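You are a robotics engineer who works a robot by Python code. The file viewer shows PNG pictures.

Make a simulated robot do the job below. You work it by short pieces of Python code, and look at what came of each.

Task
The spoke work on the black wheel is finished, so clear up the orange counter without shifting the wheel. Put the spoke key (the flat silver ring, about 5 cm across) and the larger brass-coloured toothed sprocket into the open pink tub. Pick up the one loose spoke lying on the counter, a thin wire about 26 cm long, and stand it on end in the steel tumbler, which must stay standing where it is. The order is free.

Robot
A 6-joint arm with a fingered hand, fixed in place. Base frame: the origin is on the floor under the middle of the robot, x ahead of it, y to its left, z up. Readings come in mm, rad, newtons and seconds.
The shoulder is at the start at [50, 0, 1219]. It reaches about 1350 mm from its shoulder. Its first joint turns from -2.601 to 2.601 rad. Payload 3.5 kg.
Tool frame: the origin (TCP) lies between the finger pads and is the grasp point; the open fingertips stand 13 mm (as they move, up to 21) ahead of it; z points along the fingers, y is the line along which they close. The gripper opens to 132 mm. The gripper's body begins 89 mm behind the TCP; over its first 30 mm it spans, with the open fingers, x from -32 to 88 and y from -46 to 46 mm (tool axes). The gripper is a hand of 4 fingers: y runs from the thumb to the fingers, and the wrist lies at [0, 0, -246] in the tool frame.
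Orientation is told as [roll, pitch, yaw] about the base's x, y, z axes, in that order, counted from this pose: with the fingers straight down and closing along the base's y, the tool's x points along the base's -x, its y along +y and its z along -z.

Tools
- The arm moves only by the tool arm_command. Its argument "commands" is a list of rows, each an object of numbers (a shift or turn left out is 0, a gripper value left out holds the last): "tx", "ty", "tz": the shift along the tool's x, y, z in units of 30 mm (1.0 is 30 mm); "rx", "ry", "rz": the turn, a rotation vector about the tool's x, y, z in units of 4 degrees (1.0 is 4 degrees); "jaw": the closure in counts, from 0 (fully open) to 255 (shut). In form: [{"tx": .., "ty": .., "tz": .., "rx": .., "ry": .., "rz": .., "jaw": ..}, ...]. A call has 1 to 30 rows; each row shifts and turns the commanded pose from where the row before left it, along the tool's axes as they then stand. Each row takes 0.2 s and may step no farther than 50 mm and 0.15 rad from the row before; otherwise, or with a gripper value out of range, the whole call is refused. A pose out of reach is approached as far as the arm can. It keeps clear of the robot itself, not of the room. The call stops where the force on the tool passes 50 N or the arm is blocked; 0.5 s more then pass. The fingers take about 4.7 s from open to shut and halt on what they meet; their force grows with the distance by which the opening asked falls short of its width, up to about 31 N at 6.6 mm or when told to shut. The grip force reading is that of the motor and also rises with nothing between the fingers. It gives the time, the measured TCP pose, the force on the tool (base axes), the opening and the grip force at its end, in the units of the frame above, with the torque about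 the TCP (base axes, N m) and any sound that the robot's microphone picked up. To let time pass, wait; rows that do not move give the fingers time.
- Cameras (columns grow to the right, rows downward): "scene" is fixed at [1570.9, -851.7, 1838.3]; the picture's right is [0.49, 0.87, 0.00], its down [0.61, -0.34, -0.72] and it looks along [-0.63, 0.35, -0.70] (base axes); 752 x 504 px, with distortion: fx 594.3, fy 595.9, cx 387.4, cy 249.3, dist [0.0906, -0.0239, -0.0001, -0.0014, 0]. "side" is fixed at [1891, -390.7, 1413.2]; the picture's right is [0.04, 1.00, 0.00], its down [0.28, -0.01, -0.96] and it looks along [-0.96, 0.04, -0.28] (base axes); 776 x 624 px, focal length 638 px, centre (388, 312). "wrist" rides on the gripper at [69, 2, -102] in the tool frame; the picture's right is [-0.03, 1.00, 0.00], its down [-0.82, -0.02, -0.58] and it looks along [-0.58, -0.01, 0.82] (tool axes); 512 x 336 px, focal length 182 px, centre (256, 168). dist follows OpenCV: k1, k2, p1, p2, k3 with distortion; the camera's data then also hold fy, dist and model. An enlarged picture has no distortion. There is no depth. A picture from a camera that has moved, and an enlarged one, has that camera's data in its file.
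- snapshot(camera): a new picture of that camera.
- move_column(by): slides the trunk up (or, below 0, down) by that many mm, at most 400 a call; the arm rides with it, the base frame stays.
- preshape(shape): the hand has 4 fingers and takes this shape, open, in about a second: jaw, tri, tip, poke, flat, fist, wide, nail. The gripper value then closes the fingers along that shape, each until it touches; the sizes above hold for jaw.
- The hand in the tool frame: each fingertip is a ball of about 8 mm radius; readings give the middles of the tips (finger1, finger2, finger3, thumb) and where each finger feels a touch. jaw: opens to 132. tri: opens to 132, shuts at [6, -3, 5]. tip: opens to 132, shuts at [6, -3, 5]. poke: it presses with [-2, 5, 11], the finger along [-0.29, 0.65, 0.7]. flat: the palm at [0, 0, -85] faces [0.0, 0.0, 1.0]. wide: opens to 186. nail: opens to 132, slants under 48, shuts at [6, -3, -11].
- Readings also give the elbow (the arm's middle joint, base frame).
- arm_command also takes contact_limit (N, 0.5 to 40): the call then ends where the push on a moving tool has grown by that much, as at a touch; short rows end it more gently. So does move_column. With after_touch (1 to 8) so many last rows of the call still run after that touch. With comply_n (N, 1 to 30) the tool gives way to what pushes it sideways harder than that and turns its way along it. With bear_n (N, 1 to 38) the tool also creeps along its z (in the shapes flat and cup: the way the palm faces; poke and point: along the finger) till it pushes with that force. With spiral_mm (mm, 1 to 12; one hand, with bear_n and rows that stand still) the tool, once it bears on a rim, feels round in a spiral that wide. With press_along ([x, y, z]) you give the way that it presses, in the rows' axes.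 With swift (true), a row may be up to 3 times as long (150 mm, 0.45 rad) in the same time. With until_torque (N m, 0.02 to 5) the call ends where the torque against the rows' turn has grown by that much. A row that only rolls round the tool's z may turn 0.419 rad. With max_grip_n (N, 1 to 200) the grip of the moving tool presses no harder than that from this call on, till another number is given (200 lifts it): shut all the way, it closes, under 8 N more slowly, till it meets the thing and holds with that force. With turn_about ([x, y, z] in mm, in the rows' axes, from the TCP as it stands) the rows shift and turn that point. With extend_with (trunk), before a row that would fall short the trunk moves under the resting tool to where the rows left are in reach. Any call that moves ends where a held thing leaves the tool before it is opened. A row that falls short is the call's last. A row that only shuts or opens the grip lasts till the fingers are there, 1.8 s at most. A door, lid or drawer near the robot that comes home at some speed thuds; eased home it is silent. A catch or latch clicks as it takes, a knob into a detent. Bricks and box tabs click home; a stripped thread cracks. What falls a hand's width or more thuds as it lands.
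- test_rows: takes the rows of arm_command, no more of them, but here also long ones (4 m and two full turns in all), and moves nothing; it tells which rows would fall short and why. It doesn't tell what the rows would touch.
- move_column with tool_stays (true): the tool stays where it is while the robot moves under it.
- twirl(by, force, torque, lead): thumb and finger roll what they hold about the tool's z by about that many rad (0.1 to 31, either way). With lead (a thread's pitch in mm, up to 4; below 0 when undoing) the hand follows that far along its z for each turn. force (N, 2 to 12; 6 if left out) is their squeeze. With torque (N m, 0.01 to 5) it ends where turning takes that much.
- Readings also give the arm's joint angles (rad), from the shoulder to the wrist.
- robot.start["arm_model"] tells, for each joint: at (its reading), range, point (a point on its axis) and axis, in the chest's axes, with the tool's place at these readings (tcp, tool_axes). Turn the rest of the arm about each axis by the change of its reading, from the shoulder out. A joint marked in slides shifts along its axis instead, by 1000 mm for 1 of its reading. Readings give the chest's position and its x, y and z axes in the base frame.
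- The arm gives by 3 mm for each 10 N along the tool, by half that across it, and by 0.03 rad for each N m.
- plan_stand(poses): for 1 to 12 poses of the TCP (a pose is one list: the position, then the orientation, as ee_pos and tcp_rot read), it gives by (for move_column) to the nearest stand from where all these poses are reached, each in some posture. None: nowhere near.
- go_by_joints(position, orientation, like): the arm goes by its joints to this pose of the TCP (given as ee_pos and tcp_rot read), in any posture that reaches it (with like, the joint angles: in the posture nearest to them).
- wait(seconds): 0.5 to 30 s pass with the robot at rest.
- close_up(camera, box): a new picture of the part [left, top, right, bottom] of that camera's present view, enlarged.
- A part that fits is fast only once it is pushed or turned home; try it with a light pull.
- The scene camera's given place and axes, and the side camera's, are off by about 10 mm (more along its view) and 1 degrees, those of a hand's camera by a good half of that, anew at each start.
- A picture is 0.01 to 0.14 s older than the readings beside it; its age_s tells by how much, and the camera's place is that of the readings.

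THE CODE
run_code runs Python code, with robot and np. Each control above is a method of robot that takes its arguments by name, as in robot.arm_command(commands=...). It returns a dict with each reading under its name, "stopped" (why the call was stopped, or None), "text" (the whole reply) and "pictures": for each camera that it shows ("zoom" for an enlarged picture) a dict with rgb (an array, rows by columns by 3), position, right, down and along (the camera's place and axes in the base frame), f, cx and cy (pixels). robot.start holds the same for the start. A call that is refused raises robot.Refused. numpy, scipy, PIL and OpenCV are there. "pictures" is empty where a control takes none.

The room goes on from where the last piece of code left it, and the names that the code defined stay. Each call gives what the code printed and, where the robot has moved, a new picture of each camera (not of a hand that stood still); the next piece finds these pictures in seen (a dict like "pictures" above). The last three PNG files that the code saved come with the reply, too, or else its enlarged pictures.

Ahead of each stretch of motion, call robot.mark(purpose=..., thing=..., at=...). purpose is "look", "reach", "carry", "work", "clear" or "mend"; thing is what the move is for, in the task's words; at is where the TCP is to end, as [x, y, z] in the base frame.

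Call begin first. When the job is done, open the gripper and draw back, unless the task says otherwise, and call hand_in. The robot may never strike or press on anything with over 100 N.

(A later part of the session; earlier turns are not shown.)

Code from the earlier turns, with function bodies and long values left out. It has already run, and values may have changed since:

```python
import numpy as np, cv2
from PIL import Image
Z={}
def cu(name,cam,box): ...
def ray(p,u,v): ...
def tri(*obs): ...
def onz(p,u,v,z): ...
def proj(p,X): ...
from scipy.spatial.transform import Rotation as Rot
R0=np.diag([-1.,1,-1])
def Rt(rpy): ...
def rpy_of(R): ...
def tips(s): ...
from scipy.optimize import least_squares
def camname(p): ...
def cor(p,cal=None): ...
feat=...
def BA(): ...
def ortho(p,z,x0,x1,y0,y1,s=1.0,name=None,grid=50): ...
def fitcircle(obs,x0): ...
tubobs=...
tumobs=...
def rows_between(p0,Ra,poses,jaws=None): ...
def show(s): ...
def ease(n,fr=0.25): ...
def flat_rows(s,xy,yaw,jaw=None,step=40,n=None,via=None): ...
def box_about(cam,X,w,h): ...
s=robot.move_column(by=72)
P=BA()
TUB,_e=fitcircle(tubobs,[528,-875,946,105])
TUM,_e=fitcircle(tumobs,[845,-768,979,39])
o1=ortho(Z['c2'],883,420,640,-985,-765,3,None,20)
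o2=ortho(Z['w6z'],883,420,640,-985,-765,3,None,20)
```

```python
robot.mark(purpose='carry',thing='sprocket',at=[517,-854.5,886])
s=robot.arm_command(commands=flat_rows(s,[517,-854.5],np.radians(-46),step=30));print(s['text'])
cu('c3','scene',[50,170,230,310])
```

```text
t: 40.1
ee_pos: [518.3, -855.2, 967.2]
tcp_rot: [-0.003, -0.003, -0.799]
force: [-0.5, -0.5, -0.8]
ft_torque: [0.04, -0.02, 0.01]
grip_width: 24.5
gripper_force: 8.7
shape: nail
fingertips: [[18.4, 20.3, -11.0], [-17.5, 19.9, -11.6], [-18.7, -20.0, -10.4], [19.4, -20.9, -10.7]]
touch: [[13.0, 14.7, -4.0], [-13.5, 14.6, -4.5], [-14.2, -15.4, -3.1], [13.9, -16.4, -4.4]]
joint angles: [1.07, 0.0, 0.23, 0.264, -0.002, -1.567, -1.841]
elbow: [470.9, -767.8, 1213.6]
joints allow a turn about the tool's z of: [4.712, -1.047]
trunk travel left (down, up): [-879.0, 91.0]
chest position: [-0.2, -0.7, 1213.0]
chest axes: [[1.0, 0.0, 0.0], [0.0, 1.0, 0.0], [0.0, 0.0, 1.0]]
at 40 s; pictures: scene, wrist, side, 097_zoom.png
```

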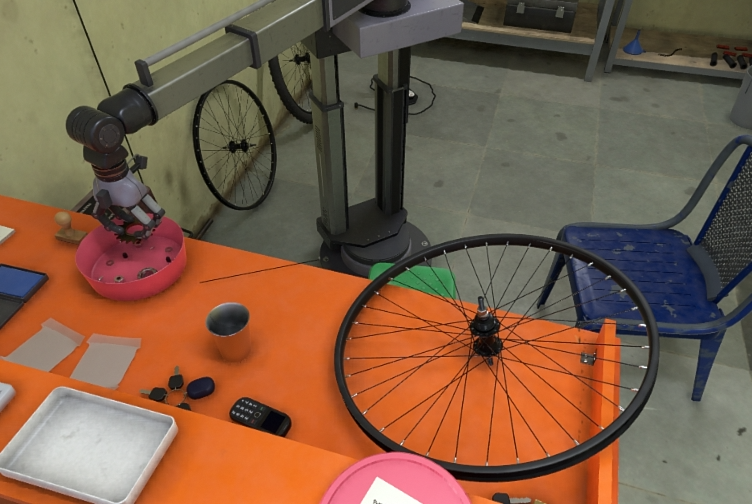

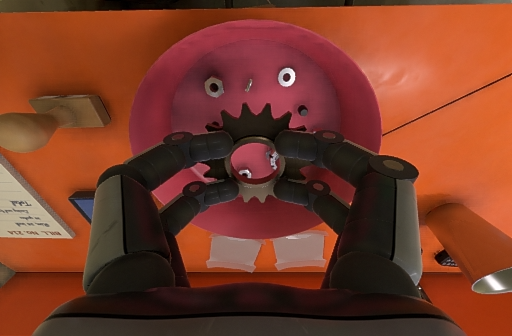

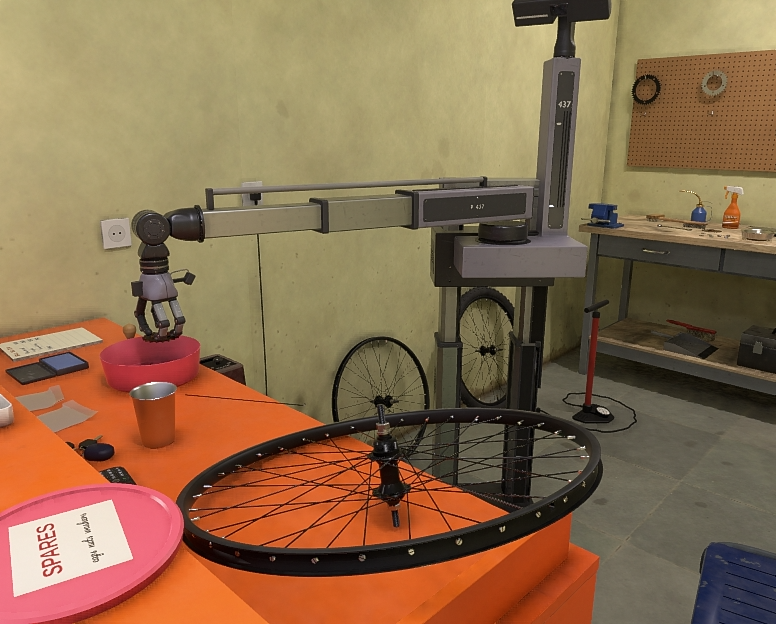

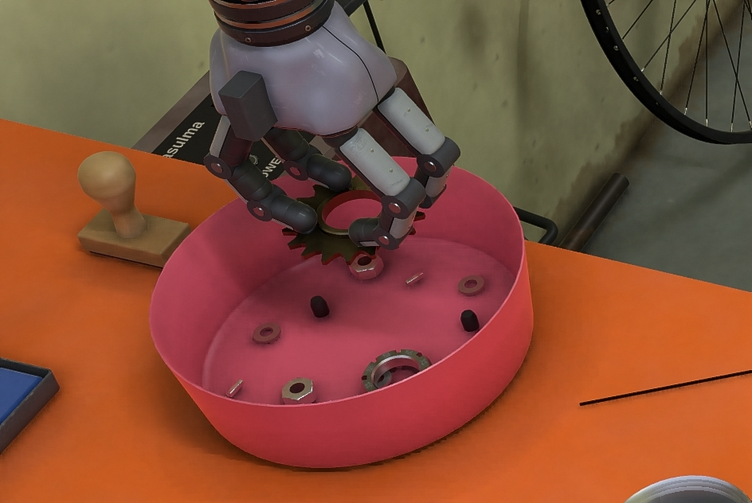

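```python
s=robot.move_column(by=-70);show(s)
s=robot.move_column(by=-13,contact_limit=1.5);print(s['text'])
cu('c3','scene',[50,190,210,310])
```

```text
{'stopped': None, 't': 41.4, 'ee_pos': [519.2, -855.7, 897.6], 'tcp_rot': [-0.003, -0.003, -0.799], 'force': [-0.5, 0.2, -1.2], 'grip_width': 24.5, 'gripper_force': 9.2, 'fingertips': [[18.4, 20.3, -11.0], [-17.5, 19.9, -11.6], [-18.7, -20.0, -10.4], [19.4, -20.9, -10.7]], 'joint angles': [1.07, 0.0, 0.23, 0.264, -0.003, -1.567, -1.841], 'trunk travel left (down, up)': [-809.0, 161.0]}
t: 42.9
ee_pos: [518.5, -854.4, 887.7]
tcp_rot: [-0.003, -0.003, -0.799]
force: [-0.6, 1.3, -0.8]
ft_torque: [0.0, -0.02, -0.01]
grip_width: 24.6
gripper_force: 9.0
shape: nail
fingertips: [[18.9, 19.2, -10.7], [-17.5, 19.9, -11.6], [-18.7, -20.0, -10.4], [19.4, -20.9, -10.7]]
touch: [[14.0, 15.2, -3.9], [-14.2, 15.0, -4.7], [-14.3, -15.4, -3.7], [14.0, -15.8, -4.4]]
joint angles: [1.07, 0.0, 0.23, 0.264, -0.002, -1.569, -1.841]
elbow: [468.3, -768.4, 1132.7]
trunk travel left (down, up): [-798.0, 172.0]
chest position: [-0.8, -0.4, 1133.6]
chest axes: [[1.0, 0.0, 0.0], [0.0, 1.0, -0.0001], [0.0, 0.0001, 1.0]]
stopped: the force on the tool changed by as much as was asked; the commanded pose is now the measured one
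at 43 s; pictures: scene, wrist, side, 101_zoom.png
```

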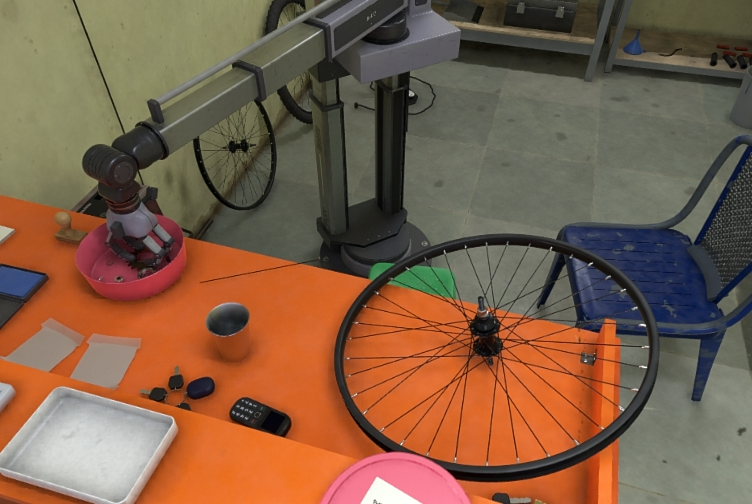

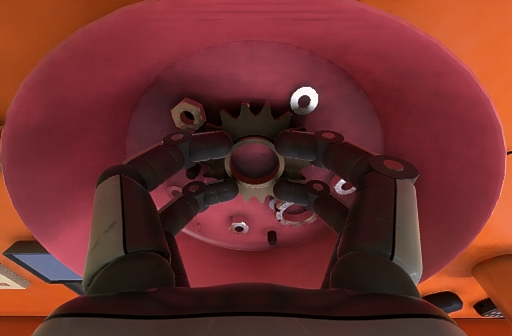

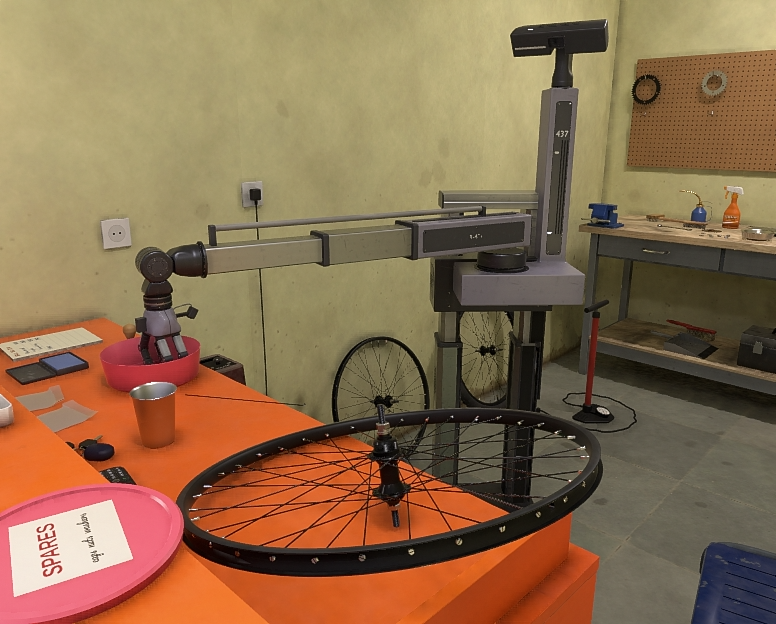

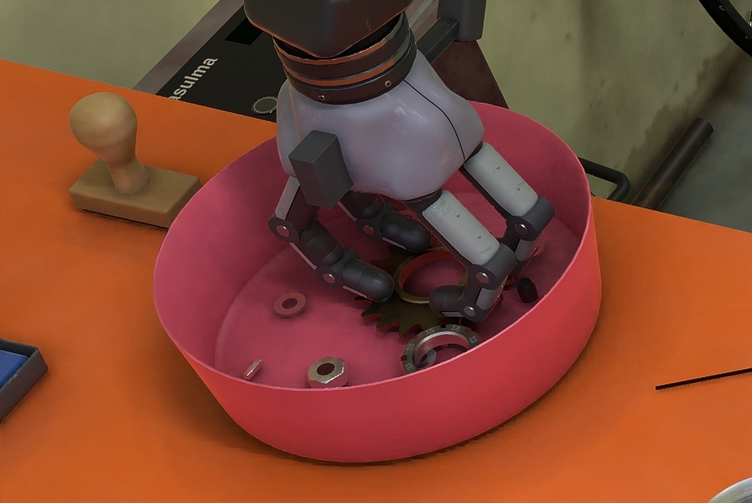

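```python
robot.mark(purpose='clear',thing='sprocket',at=[518,-854,972])
s=robot.arm_command(commands=[{'jaw':192}]);show(s)
s=robot.move_column(by=85);show(s)
cu('c3','scene',[50,190,210,310]);cu('k1','scene',[270,240,342,288]);cu('k2','side',[250,375,320,431])
for n in('k1','k2'): print(proj(cor(Z[n]),P['selb']))
print('edge',[onz(cor(Z['w9b']),u,v,880.2) for u,v in[(41,0),(157,335)]],[onz(cor(Z['w7b']),u,v,880.2) for u,v in[(103,0),(241,335)]],[onz(cor(Z['a']),u,v,880.2) for u,v in[(110,27),(750,175)]])
print('amp knob',tri((cor(Z['c']),329,3),(cor(Z['b']),397,105)))
print('head',tri((cor(Z['w7b']),390,158),(cor(Z['a']),585,98),(cor(Z['b']),721,271)))
```

```text
{'stopped': None, 't': 44.1, 'ee_pos': [518.5, -854.5, 887.7], 'tcp_rot': [-0.003, -0.003, -0.799], 'force': [-0.2, 0.2, -0.4], 'grip_width': 31.0, 'gripper_force': 0.0, 'fingertips': [[17.7, 23.4, -11.0], [-18.1, 23.3, -10.9], [-17.8, -23.9, -9.8], [19.1, -25.3, -11.6]], 'joint angles': [1.07, 0.0, 0.23, 0.264, -0.002, -1.569, -1.841], 'trunk travel left (down, up)': [-798.0, 172.0]}
{'stopped': None, 't': 45.7, 'ee_pos': [518.2, -856.2, 971.8], 'tcp_rot': [-0.003, -0.003, -0.799], 'force': [0.3, -0.5, -0.5], 'grip_width': 32.3, 'gripper_force': 0.2, 'fingertips': [[18.7, 24.1, -11.3], [-17.9, 23.3, -10.5], [-17.6, -25.0, -9.8], [19.1, -24.2, -10.9]], 'joint angles': [1.07, 0.0, 0.23, 0.264, -0.002, -1.567, -1.841], 'trunk travel left (down, up)': [-883.0, 87.0]}
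[518.4 201.8]
[596.4 338.1]
edge [array([ 678.3, -578.1,  880.2]), array([ 707.5, -550.1,  880.2])] [array([ 668. , -587.9,  880.2]), array([ 728.7, -530.2,  880.2])] [array([ 489. , -762.5,  880.2]), array([ 799.9, -462.6,  880.2])]
amp knob (array([  58.3, -852.5,  744.5]), [1.5, 1.5])
head (array([ 694.4, -522.6,  881.5]), [0.2, 0.2, 0.4])
at 46 s; pictures: scene, wrist, side, 105_zoom.png, 106_zoom.png, 107_zoom.png
```

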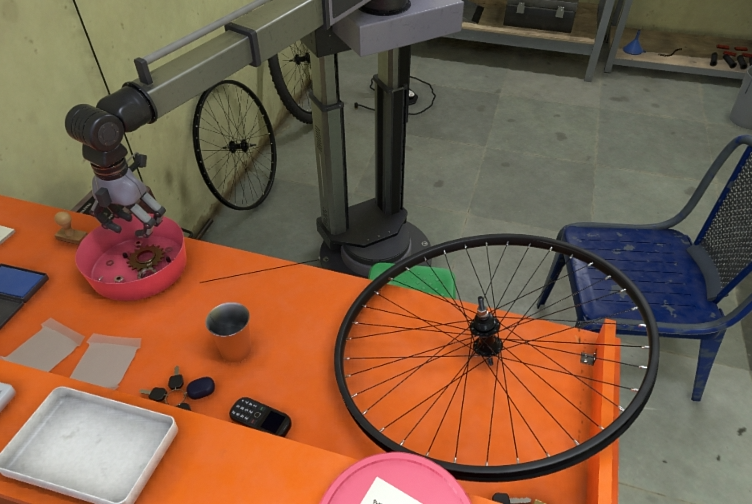

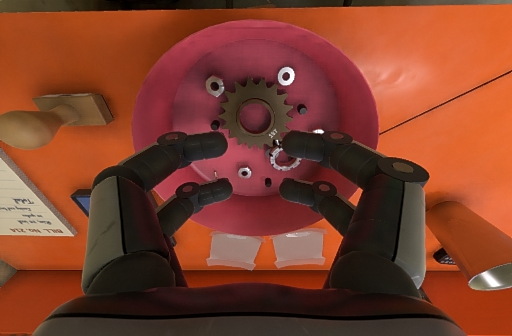

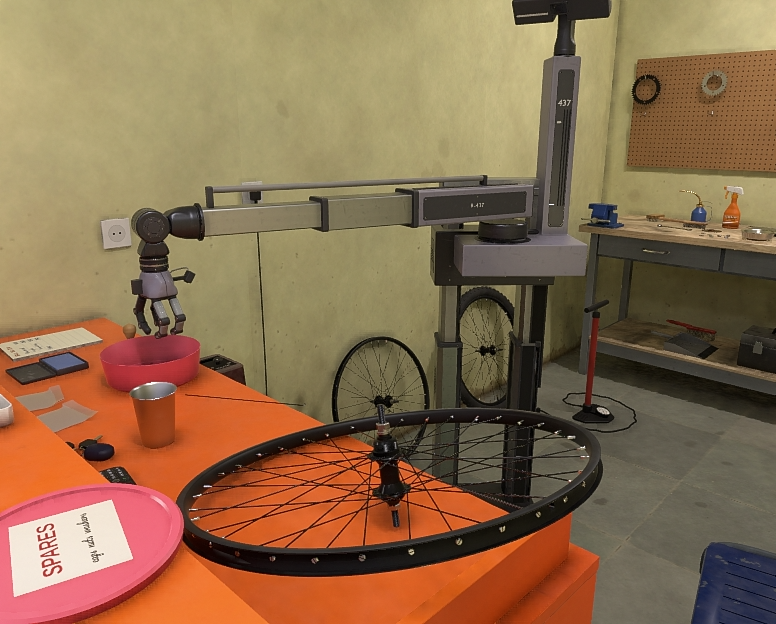

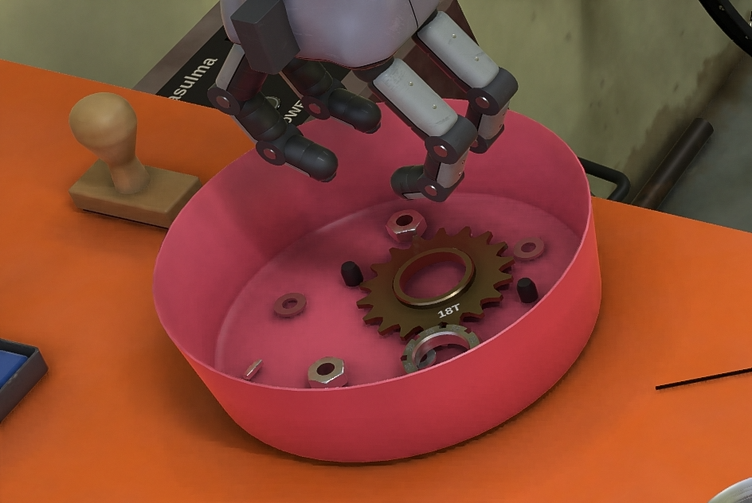

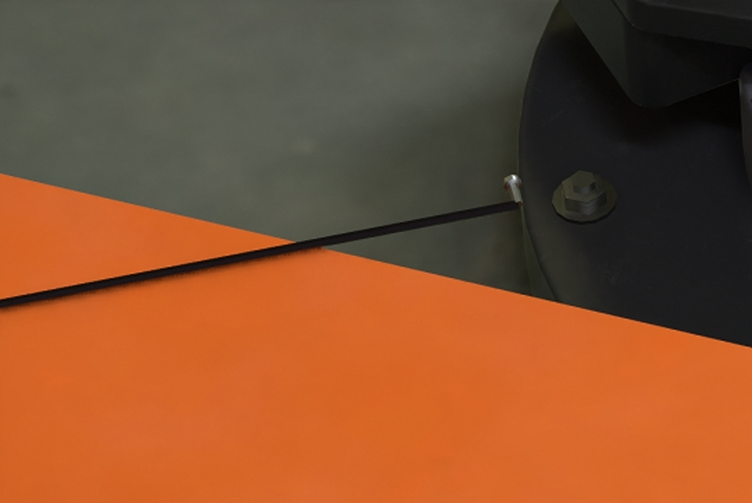

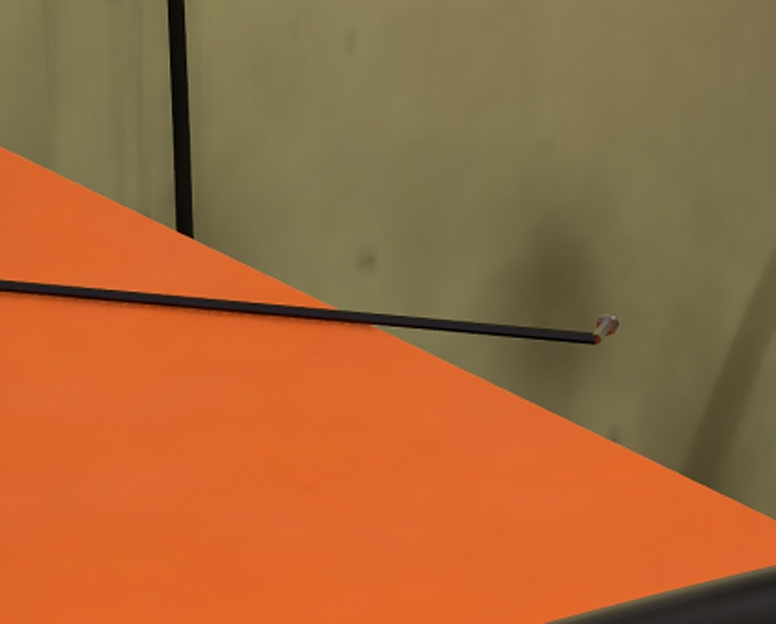

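```python
def rx(a): return Rot.from_euler('x',a).as_matrix()
def ry(a): return Rot.from_euler('y',a).as_matrix()
def rz(a): return Rot.from_euler('z',a).as_matrix()
RT0=(ry(np.pi/2)@rx(-np.pi/2)).T@R0
LW=246.3
def fk(q,zw):  # q = q1, r, q5, q6, q7
    R=rz(-q[0])@rx(q[2])@ry(-q[3])@rx(q[4])@RT0
    W=np.array([50+q[1]*np.cos(q[0]),-q[1]*np.sin(q[0]),zw])
    return W+LW*R[:,2],R
def qof(s):
    j=s['joint angles'];return np.array([j[0],480+1000*(j[2]+j[3]),j[4],j[5],j[6]])
def ik(p,R,q0):
    W=np.array(p)-LW*R[:,2];q1=-np.arctan2(W[1],W[0]-50);r=np.hypot(W[0]-50,W[1])
    f=lambda x: Rot.from_matrix(fk([q1,r,*x],0)[1].T@R).as_rotvec()
    return np.r_[q1,r,least_squares(f,q0[2:]).x],W[2]
pp,RR=fk(qof(s),s['chest position'][2]);print(pp,np.round(rpy_of(RR),3).tolist())
U=(P['selb']-P['stip'])*[1,1,0];U/=np.linalg.norm(U);Wd=np.array([U[1],-U[0],0])
RG=np.array([-U,[0,0,-1],Wd]).T;print(np.linalg.det(RG))
PIN=np.array([18.3,0,-11.0])
G=P['selb']-14.5*U;G[2]=881.8
TG=G-RG@PIN;PRE=TG-32*Wd;print(G,TG,PRE)
def joint_rows(s,p1,R1,guess,jaw=None,step=42,ang=.125,n=None):
    p=np.array(s['ee_pos'],float);R=Rt(s['tcp_rot']);qa,zw=ik(p,R,qof(s));qb,_=ik(p1,R1,np.array(guess,float))
    for n in ([n] if n else range(2,31)):
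        poses=[fk(qa+t*(qb-qa),zw) for t in ease(n)];rows=rows_between(p,R,poses,[jaw]*n)
        if max(30*np.linalg.norm([r['tx'],r['ty'],r['tz']]) for r in rows)<=step and max(np.radians(4)*np.linalg.norm([r['rx'],r['ry'],r['rz']]) for r in rows)<=ang: break
    print(n,np.round(qa,3).tolist(),np.round(qb,3).tolist())
    return rows,poses
rows,poses=joint_rows(s,PRE,RG,[0,0,1.57,-.6,-1.57])
for p_,R_ in poses[::2]: print(p_)
print(robot.test_rows(commands=rows)['text'])
```

```text
[ 517.7 -855.5  971.7] [-0.003, -0.003, -0.8]
1.0000000000000002
[ 697.2 -538.4  881.8] [ 712.1 -523.1  881.8] [ 681.  -515.8  881.8]
30 [1.07, 974.944, -0.002, -1.567, -1.842] [0.865, 603.298, 1.571, -0.633, 1.571]
[ 519.5 -855.   971.8]
[ 530.  -845.3  972.1]
[ 550.7 -825.8  974.1]
[ 580.5 -796.2  980.4]
[ 614.8 -759.1  993.7]
[ 644.9 -722.6 1012.5]
[ 669.7 -687.3 1035.9]
[ 688.8 -653.8 1062.7]
[ 701.6 -622.7 1091.8]
[ 708.  -594.3 1121.9]
[ 708.  -568.8 1151.5]
[ 702.1 -546.4 1179.4]
[ 693.4 -530.5 1199.6]
[ 685.8 -520.9 1211.8]
[ 681.5 -516.4 1217.4]
every row is in reach
fingertips at the last pose, as now bent (base frame): [[667.0, -531.0, 1194.0], [675.0, -496.0, 1194.0], [676.0, -496.0, 1243.0], [666.0, -532.0, 1242.0]]
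at 46 s; pictures: scene, wrist, side
```

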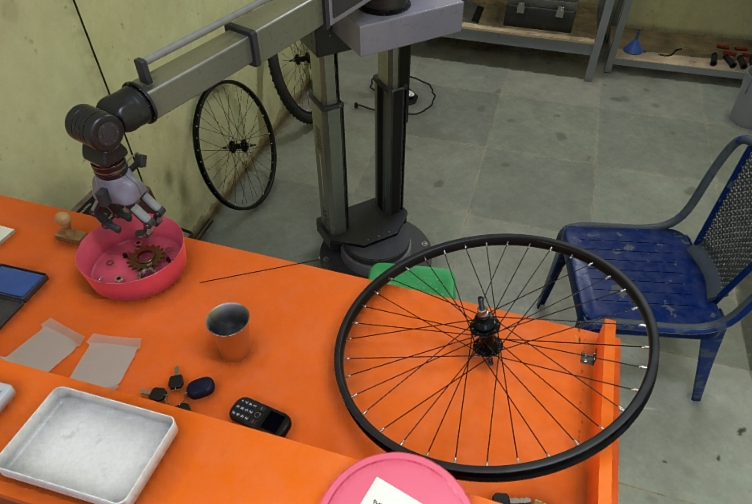

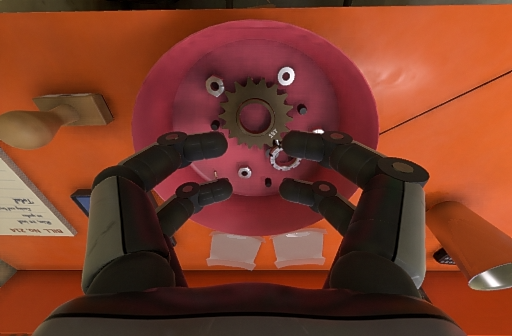

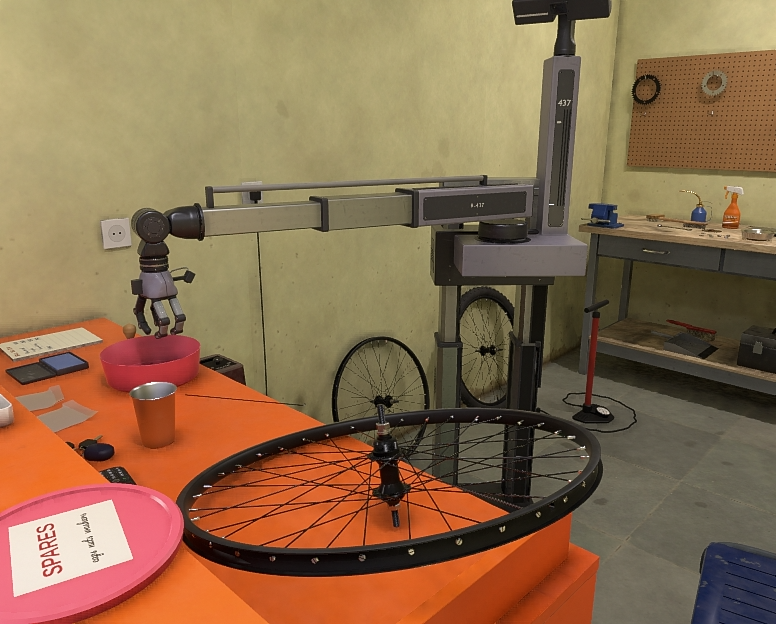

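```python
RG=np.array([U,[0,0,1],Wd]).T;print(np.linalg.det(RG))
PIN=np.array([-18.0,0,-11.0])
TG=G-RG@PIN;PRE=TG-32*Wd;print(G,TG,PRE)
rows,poses=joint_rows(s,PRE,RG,[0,0,1.57,-.6,-1.57],jaw=205)
for p_,R_ in poses[::2]: print(p_, min((p_+R_@np.array([x,y,z]))[2] for x in(-28,28) for y,z in((-60,-10),(60,-10),(-72,-50),(72,-50),(25,-2),(-25,-2))))
print(robot.test_rows(commands=rows)['text'])
```

```text
1.0000000000000002
[ 697.2 -538.4  881.8] [ 712.1 -523.4  881.8] [ 680.9 -516.1  881.8]
21 [1.07, 974.944, -0.002, -1.567, -1.842] [0.866, 603.476, 1.571, -0.634, -1.571]
[ 520.9 -853.7  971.8] 973.3913456834439
[ 542.2 -833.9  973. ] 971.2761124423823
[ 583.  -793.7  981.1] 972.8312825644456
[ 630.3 -740.9 1002.4] 980.3598124239734
[ 668.  -689.9 1034. ] 998.3205736211474
[ 694.  -642.5 1072.9] 1025.5843788511702
[ 707.  -600.3 1115.4] 1059.4290660266547
[ 707.1 -564.  1157.7] 1095.3282000311233
[ 696.4 -535.7 1193.4] 1123.571547891768
[ 685.3 -520.7 1212.4] 1140.5872088319993
[ 680.9 -516.1 1218.1] 1146.097783305158
every row is in reach
fingertips at the last pose, as now bent (base frame): [[675.0, -496.0, 1242.0], [666.0, -531.0, 1242.0], [667.0, -531.0, 1193.0], [675.0, -495.0, 1194.0]]
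at 46 s; pictures: scene, wrist, side
```

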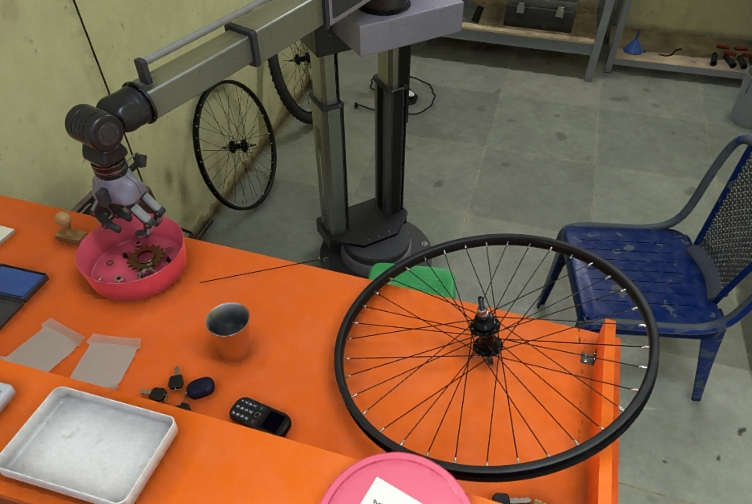

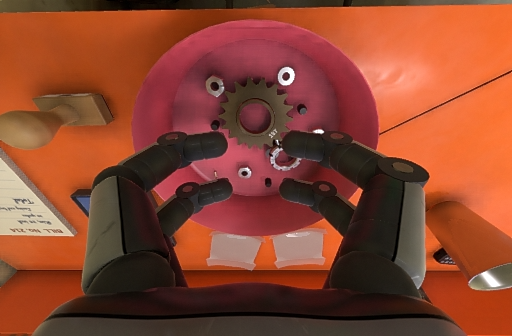

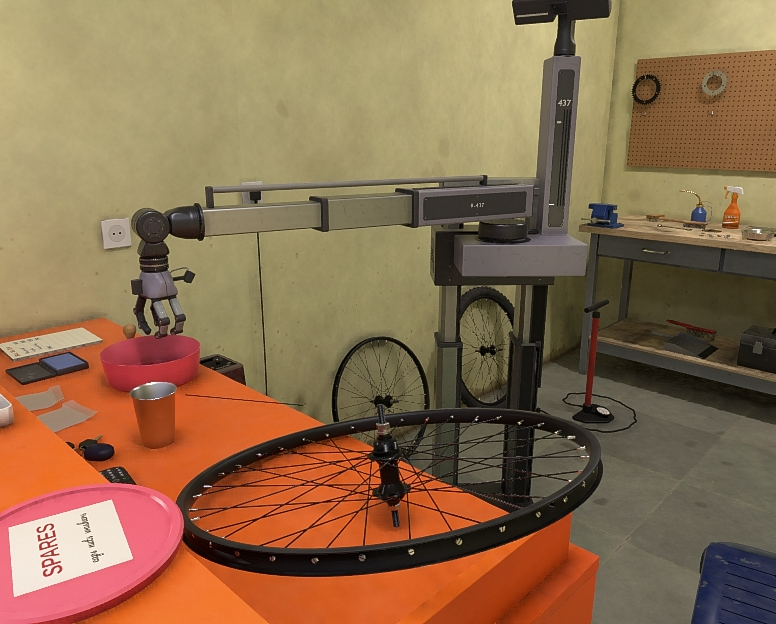

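```python
robot.mark(purpose='reach',thing='loose spoke',at=[float(v) for v in TG])
s=robot.arm_command(commands=rows);show(s)
print(np.degrees(Rot.from_matrix(RG.T@Rt(s['tcp_rot'])).as_rotvec()),tips(s),s['chest position'],fk(qof(s),s['chest position'][2])[0])
```

```text
{'stopped': None, 't': 50.2, 'ee_pos': [682.2, -516.1, 1217.6], 'tcp_rot': [1.566, 0.001, -1.799], 'force': [0.1, 0.1, 0.1], 'grip_width': 25.5, 'gripper_force': 0.0, 'fingertips': [[17.8, 20.4, -10.6], [-17.6, 21.3, -11.0], [-18.1, -21.3, -10.9], [19.0, -20.3, -11.3]], 'joint angles': [0.864, 0.0, 0.047, 0.077, 1.562, -0.637, -1.562], 'trunk travel left (down, up)': [-883.0, 87.0]}
[0.3 0.2 0.1] [[ 676.  -496.4 1238.1]
 [ 667.6 -530.8 1238.9]
 [ 667.4 -531.2 1196.3]
 [ 675.4 -495.  1197.4]] [0.2, 0.1, 1220.1] [ 682.2 -514.7 1218.8]
at 50 s; pictures: scene, wrist, side
```

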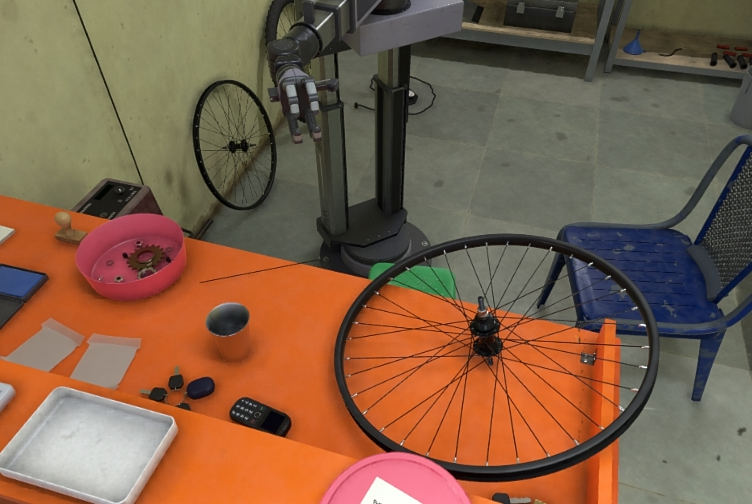

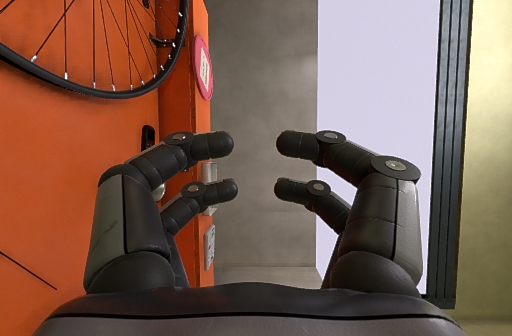

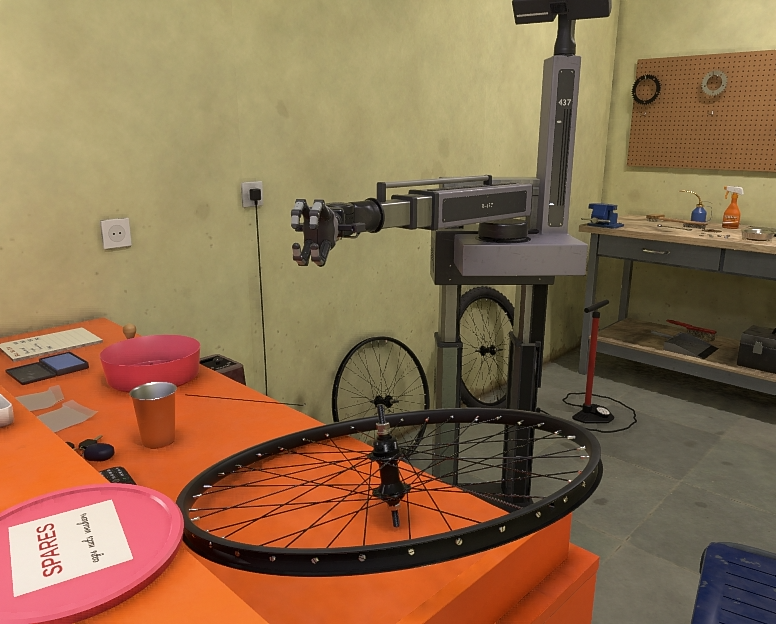

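```python
s=robot.move_column(by=-336);show(s)
print(s['chest position'],fk(qof(s),s['chest position'][2])[0])
cu('k3','scene',[262,215,352,275]);cu('k4','side',[255,365,345,437]);cu('k5','wrist',[166,100,346,220])
for n in('k3','k4','k5'): print([proj(cor(Z[n]),t) for t in tips(s)],proj(cor(Z[n]),P['selb']))
```

```text
{'stopped': None, 't': 54.4, 'ee_pos': [682.3, -516.0, 882.0], 'tcp_rot': [1.568, 0.001, -1.799], 'force': [-1.2, 0.7, -0.5], 'grip_width': 25.5, 'gripper_force': 0.1, 'fingertips': [[17.8, 20.4, -10.6], [-17.6, 21.3, -11.0], [-18.1, -21.3, -10.9], [19.0, -20.3, -11.3]], 'joint angles': [0.866, 0.0, 0.047, 0.077, 1.564, -0.637, -1.566], 'trunk travel left (down, up)': [-547.0, 423.0]}
[0.1, 0.2, 883.7] [ 681.2 -516.   882.7]
[array([532.4, 223.1]), array([402.1, 244.5]), array([412.6, 356. ]), array([545. , 326.3])] [481.2 370.8]
[array([546.2, 223. ]), array([404. , 207.3]), array([408.7, 371.3]), array([557.3, 379.7])] [420.8 349.5]
[array([346.1, 116.9]), array([338.2, 240.2]), array([174.3, 242.8]), array([159.7, 115.8])] [253.9 136.3]
at 54 s; pictures: scene, wrist, side, 116_zoom.png, 117_zoom.png, 118_zoom.png
```

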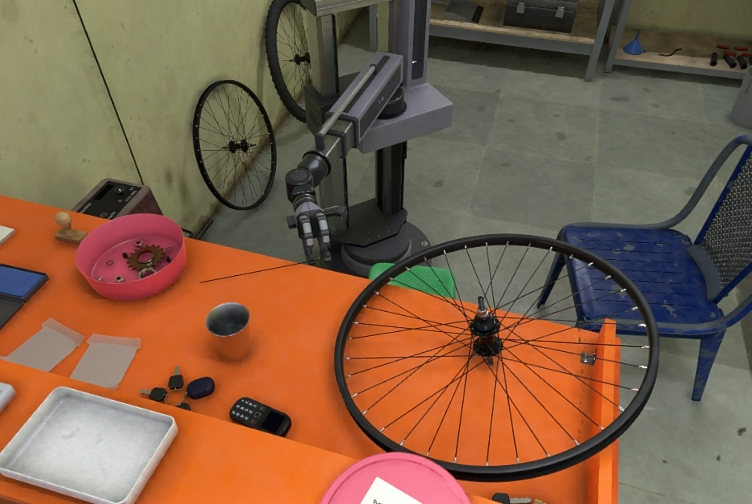

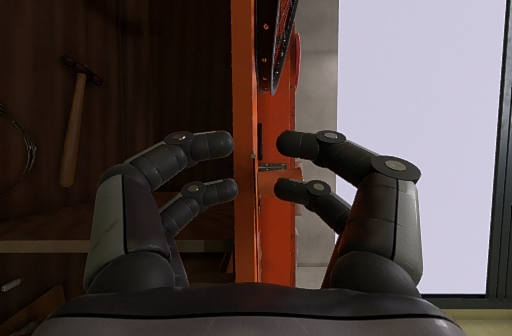

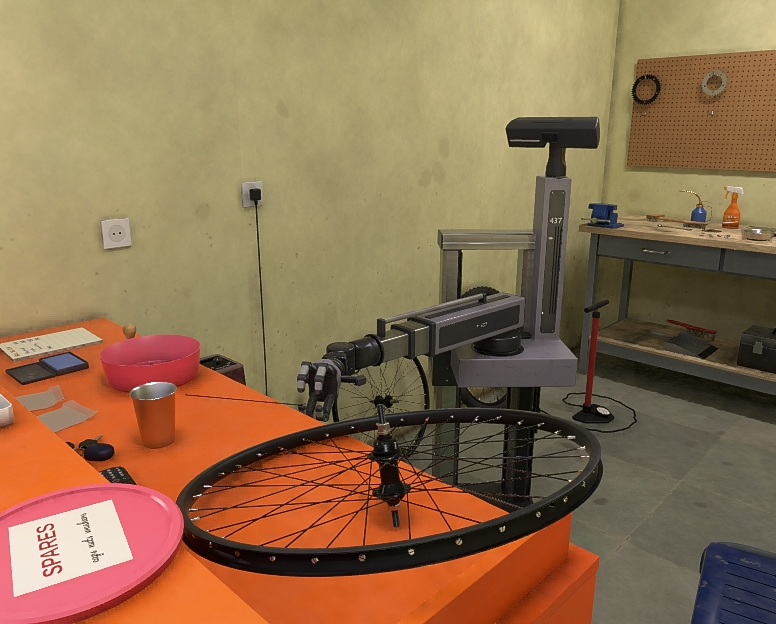

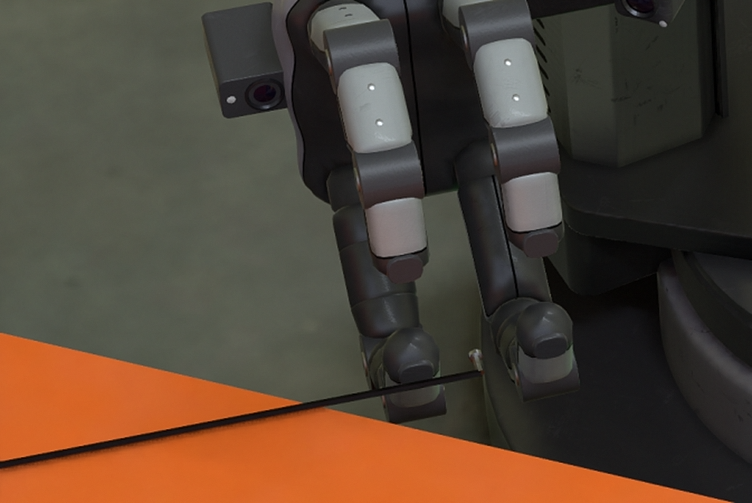

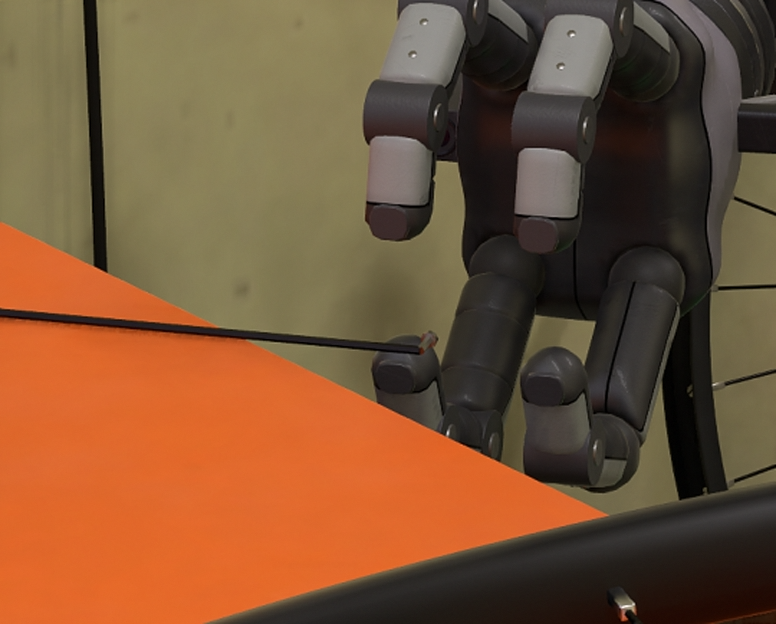

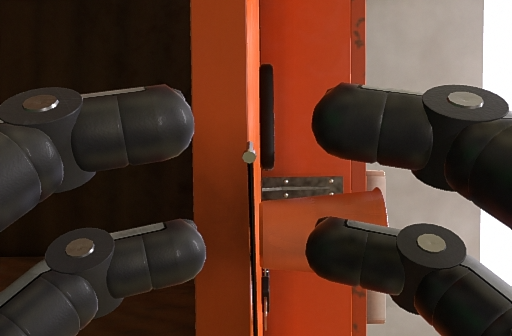

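```python
def line_rows(s,d,n,jaw=None):
    p=np.array(s['ee_pos'],float);R=Rt(s['tcp_rot'])
    return rows_between(p,R,[(p+t*np.array(d),R) for t in ease(n)],[jaw]*n)
d=TG-np.array([681.8,-516.0,TG[2]])
s=robot.arm_command(commands=line_rows(s,d,5,jaw=226));print(s['text'])
print(fk(qof(s),s['chest position'][2])[0],tips(s),G)
cu('k3','scene',[280,238,340,278]);cu('k4','side',[275,382,330,426]);cu('k5','wrist',[196,135,316,215])
for n in('k3','k4','k5'): print([proj(cor(Z[n]),t) for t in tips(s)],proj(cor(Z[n]),P['selb']),proj(cor(Z[n]),[694.4,-522.6,881.5]))
```

```text
t: 55.9
ee_pos: [712.4, -522.3, 881.1]
tcp_rot: [1.566, 0.001, -1.798]
force: [-0.4, -0.5, -0.1]
ft_torque: [0.0, 0.01, 0.01]
grip_width: 14.9
gripper_force: 0.0
shape: nail
fingertips: [[18.5, 16.2, -10.7], [-18.5, 15.0, -10.7], [-17.8, -15.1, -10.1], [18.2, -15.0, -11.6]]
joint angles: [0.836, 0.0, 0.061, 0.089, 1.562, -0.609, -1.564]
elbow: [404.7, -393.0, 883.8]
joints allow a turn about the tool's z of: [4.538, -1.396]
trunk travel left (down, up): [-547.0, 423.0]
chest position: [0.1, 0.2, 883.7]
chest axes: [[1.0, 0.0, 0.0], [0.0, 1.0, 0.0], [0.0, 0.0, 1.0]]
[ 712.4 -522.9  882.5] [[ 706.2 -501.9  897.4]
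 [ 697.9 -537.9  896.1]
 [ 698.5 -537.3  866. ]
 [ 705.1 -501.9  866.2]] [ 697.2 -538.4  881.8]
[array([619.6, 181. ]), array([414.7, 226.1]), array([431.7, 344.7]), array([626.5, 299.1])] [497.  267.3] [491.2 241.8]
[array([557.1, 242.1]), array([308.5, 229.2]), array([320.5, 424.5]), array([564.4, 440.5])] [406.4 331.1] [422.5 312.2]
[array([370.5,  28.2]), array([349. , 219.3]), array([176.1, 215.4]), array([156. ,  35.7])] [262.8 157.8] [263.4 181. ]
at 56 s; pictures: scene, wrist, side, 121_zoom.png, 122_zoom.png, 123_zoom.png
```

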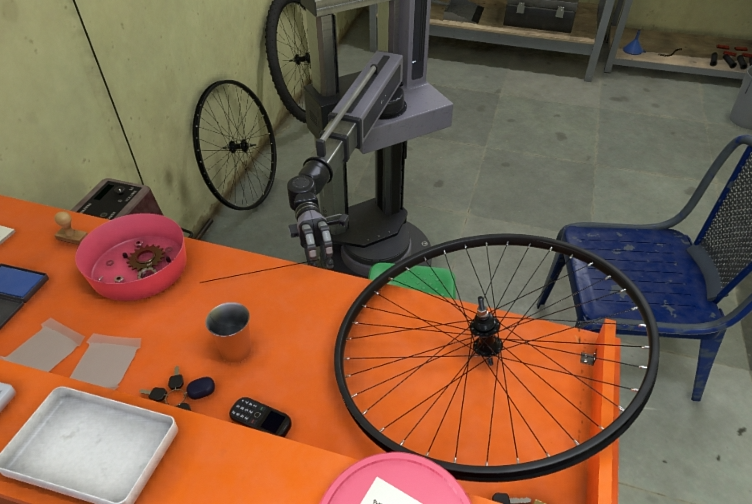

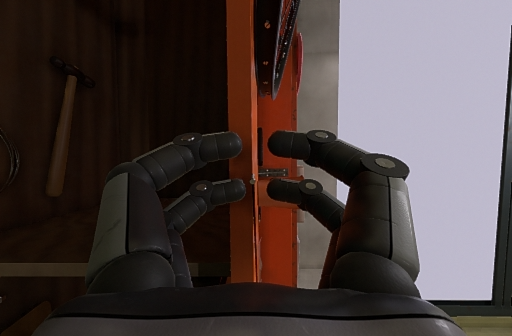

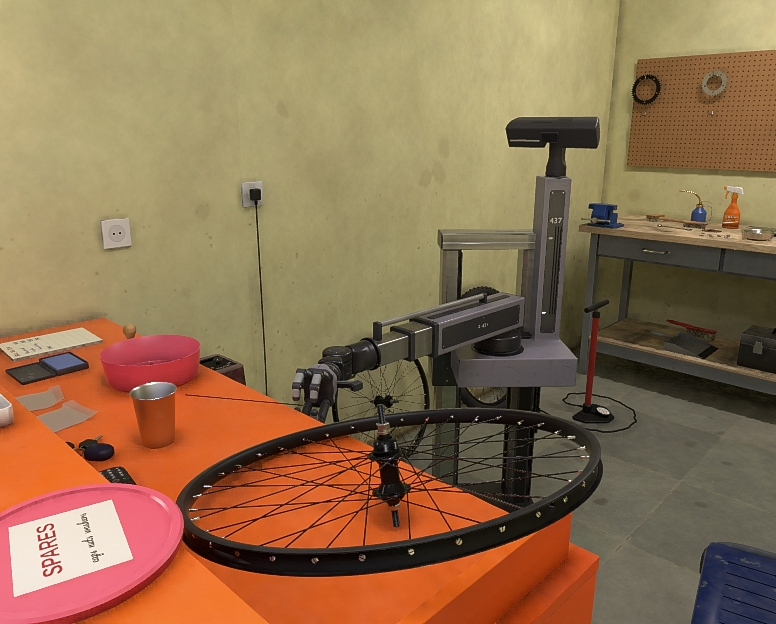

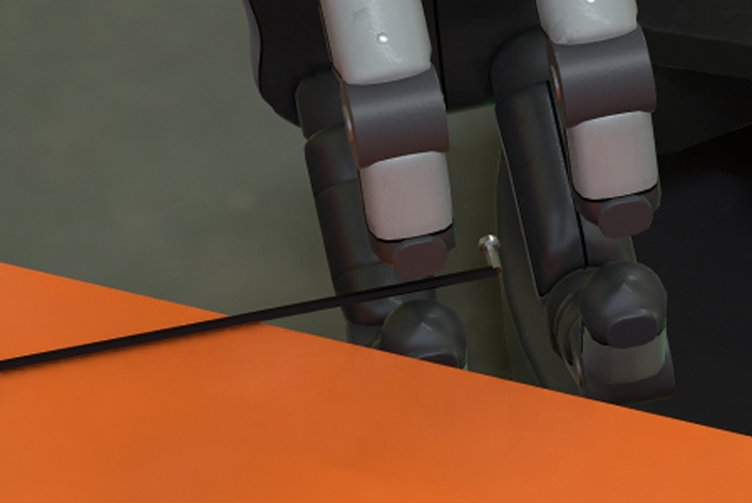

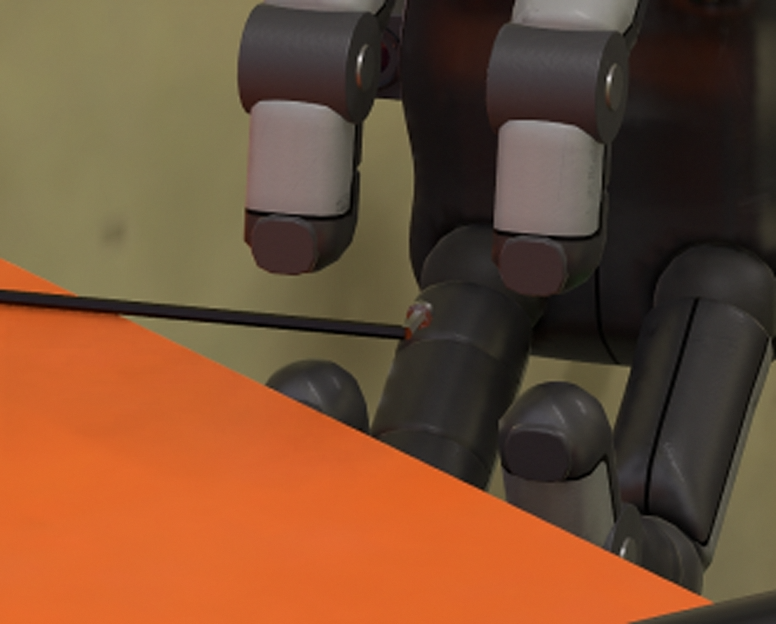

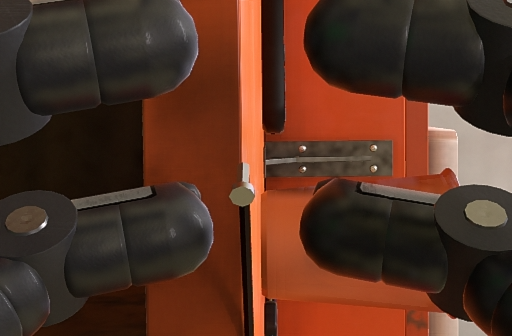

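```python
s=robot.arm_command(commands=[{'tz':-0.04},{'jaw':255},{'jaw':255},{'jaw':255}],max_grip_n=16);print(s['text'])
cu('k3','scene',[280,238,340,278]);cu('k4','side',[175,350,335,440]);cu('k5','wrist',[196,135,316,215])
```

```text
t: 57.4
ee_pos: [710.6, -522.2, 881.6]
tcp_rot: [1.566, 0.001, -1.798]
force: [-0.3, 0.2, -0.8]
mean force: [-0.14, -0.26, 0.03]
ft_torque: [-0.01, 0.0, 0.03]
grip_width: 0.2
gripper_force: 2.9
shape: nail
fingertips: [[18.3, 4.6, -12.7], [-18.4, 6.3, -11.0], [-16.8, -7.6, -10.9], [18.2, -7.4, -12.2]]
touch: [-, [-17.9, 0.8, -10.8], [-17.6, -1.4, -11.5], -]
joint angles: [0.838, 0.0, 0.059, 0.089, 1.562, -0.609, -1.564]
elbow: [404.0, -393.7, 883.8]
joints allow a turn about the tool's z of: [4.538, -1.396]
trunk travel left (down, up): [-547.0, 423.0]
chest position: [0.1, 0.2, 883.7]
chest axes: [[1.0, 0.0, 0.0], [0.0, 1.0, 0.0], [0.0, 0.0, 1.0]]
at 57 s; pictures: scene, wrist, side, 126_zoom.png, 127_zoom.png, 128_zoom.png
```

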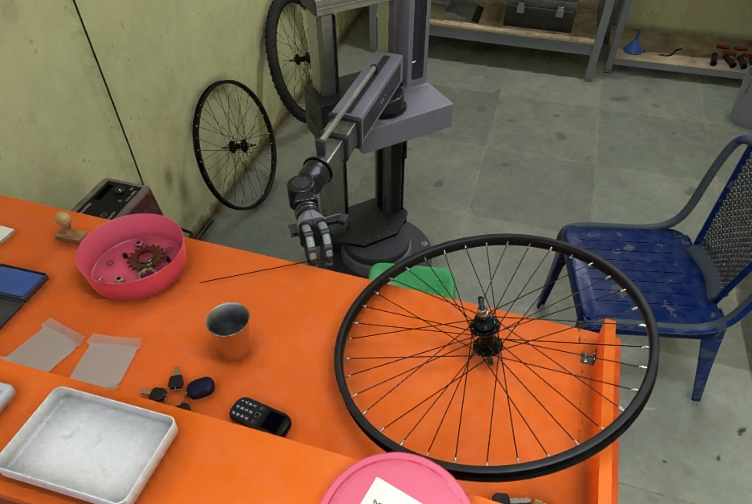

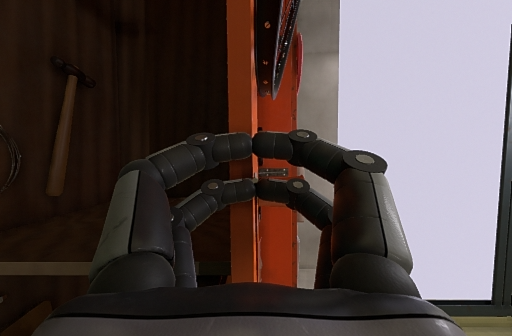

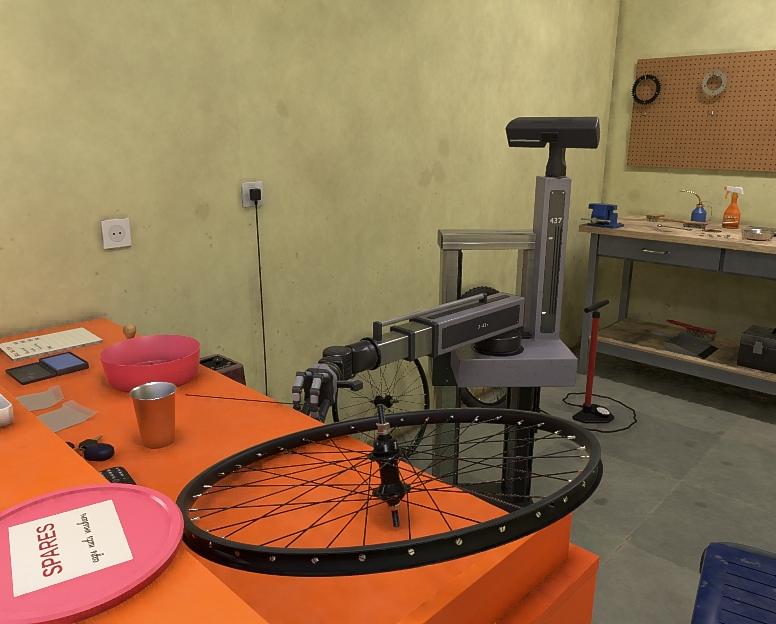

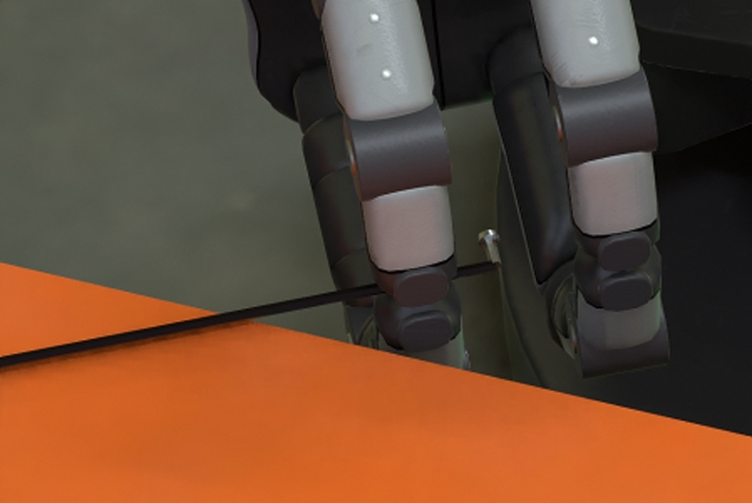

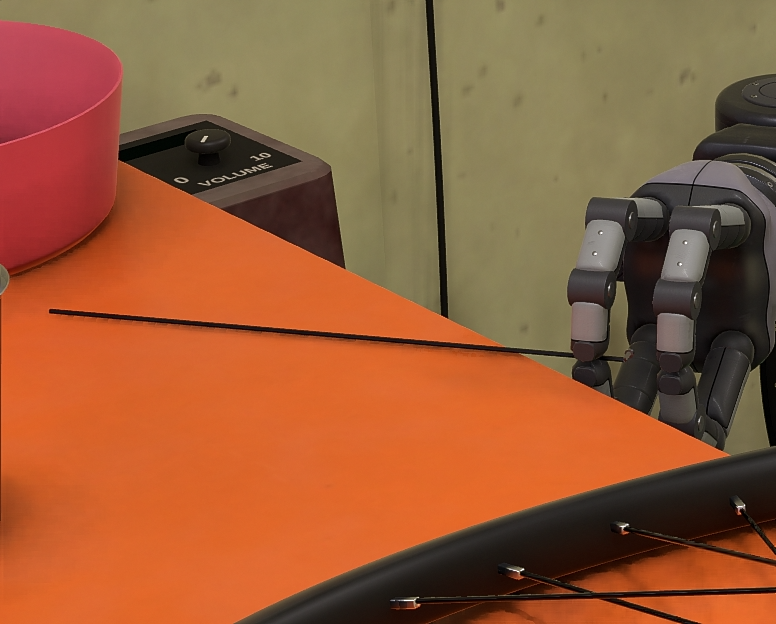

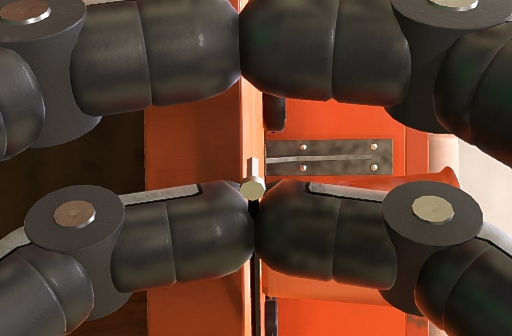

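```python
s=robot.arm_command(commands=[{'jaw':255},{'jaw':255}],max_grip_n=200);print(s['text'])
cu('k5','wrist',[196,135,316,215])
```

```text
t: 57.9
ee_pos: [710.6, -522.2, 881.6]
tcp_rot: [1.566, 0.001, -1.799]
force: [-1.4, 0.3, 0.0]
mean force: [-0.02, -0.12, -0.38]
ft_torque: [-0.01, -0.02, -0.03]
grip_width: 0.2
gripper_force: 3.2
shape: nail
fingertips: [[18.4, 5.2, -10.5], [-18.4, 6.3, -11.0], [-17.9, -7.7, -11.4], [18.2, -7.4, -12.2]]
touch: [-, [-17.7, 0.6, -11.1], [-18.2, -0.8, -11.9], -]
joint angles: [0.838, 0.0, 0.059, 0.089, 1.562, -0.609, -1.564]
elbow: [404.0, -393.7, 883.8]
joints allow a turn about the tool's z of: [4.538, -1.396]
trunk travel left (down, up): [-547.0, 423.0]
chest position: [0.1, 0.2, 883.7]
chest axes: [[1.0, 0.0, 0.0], [0.0, 1.0, 0.0], [0.0, 0.0, 1.0]]
at 58 s; pictures: scene, wrist, side, 131_zoom.png
```

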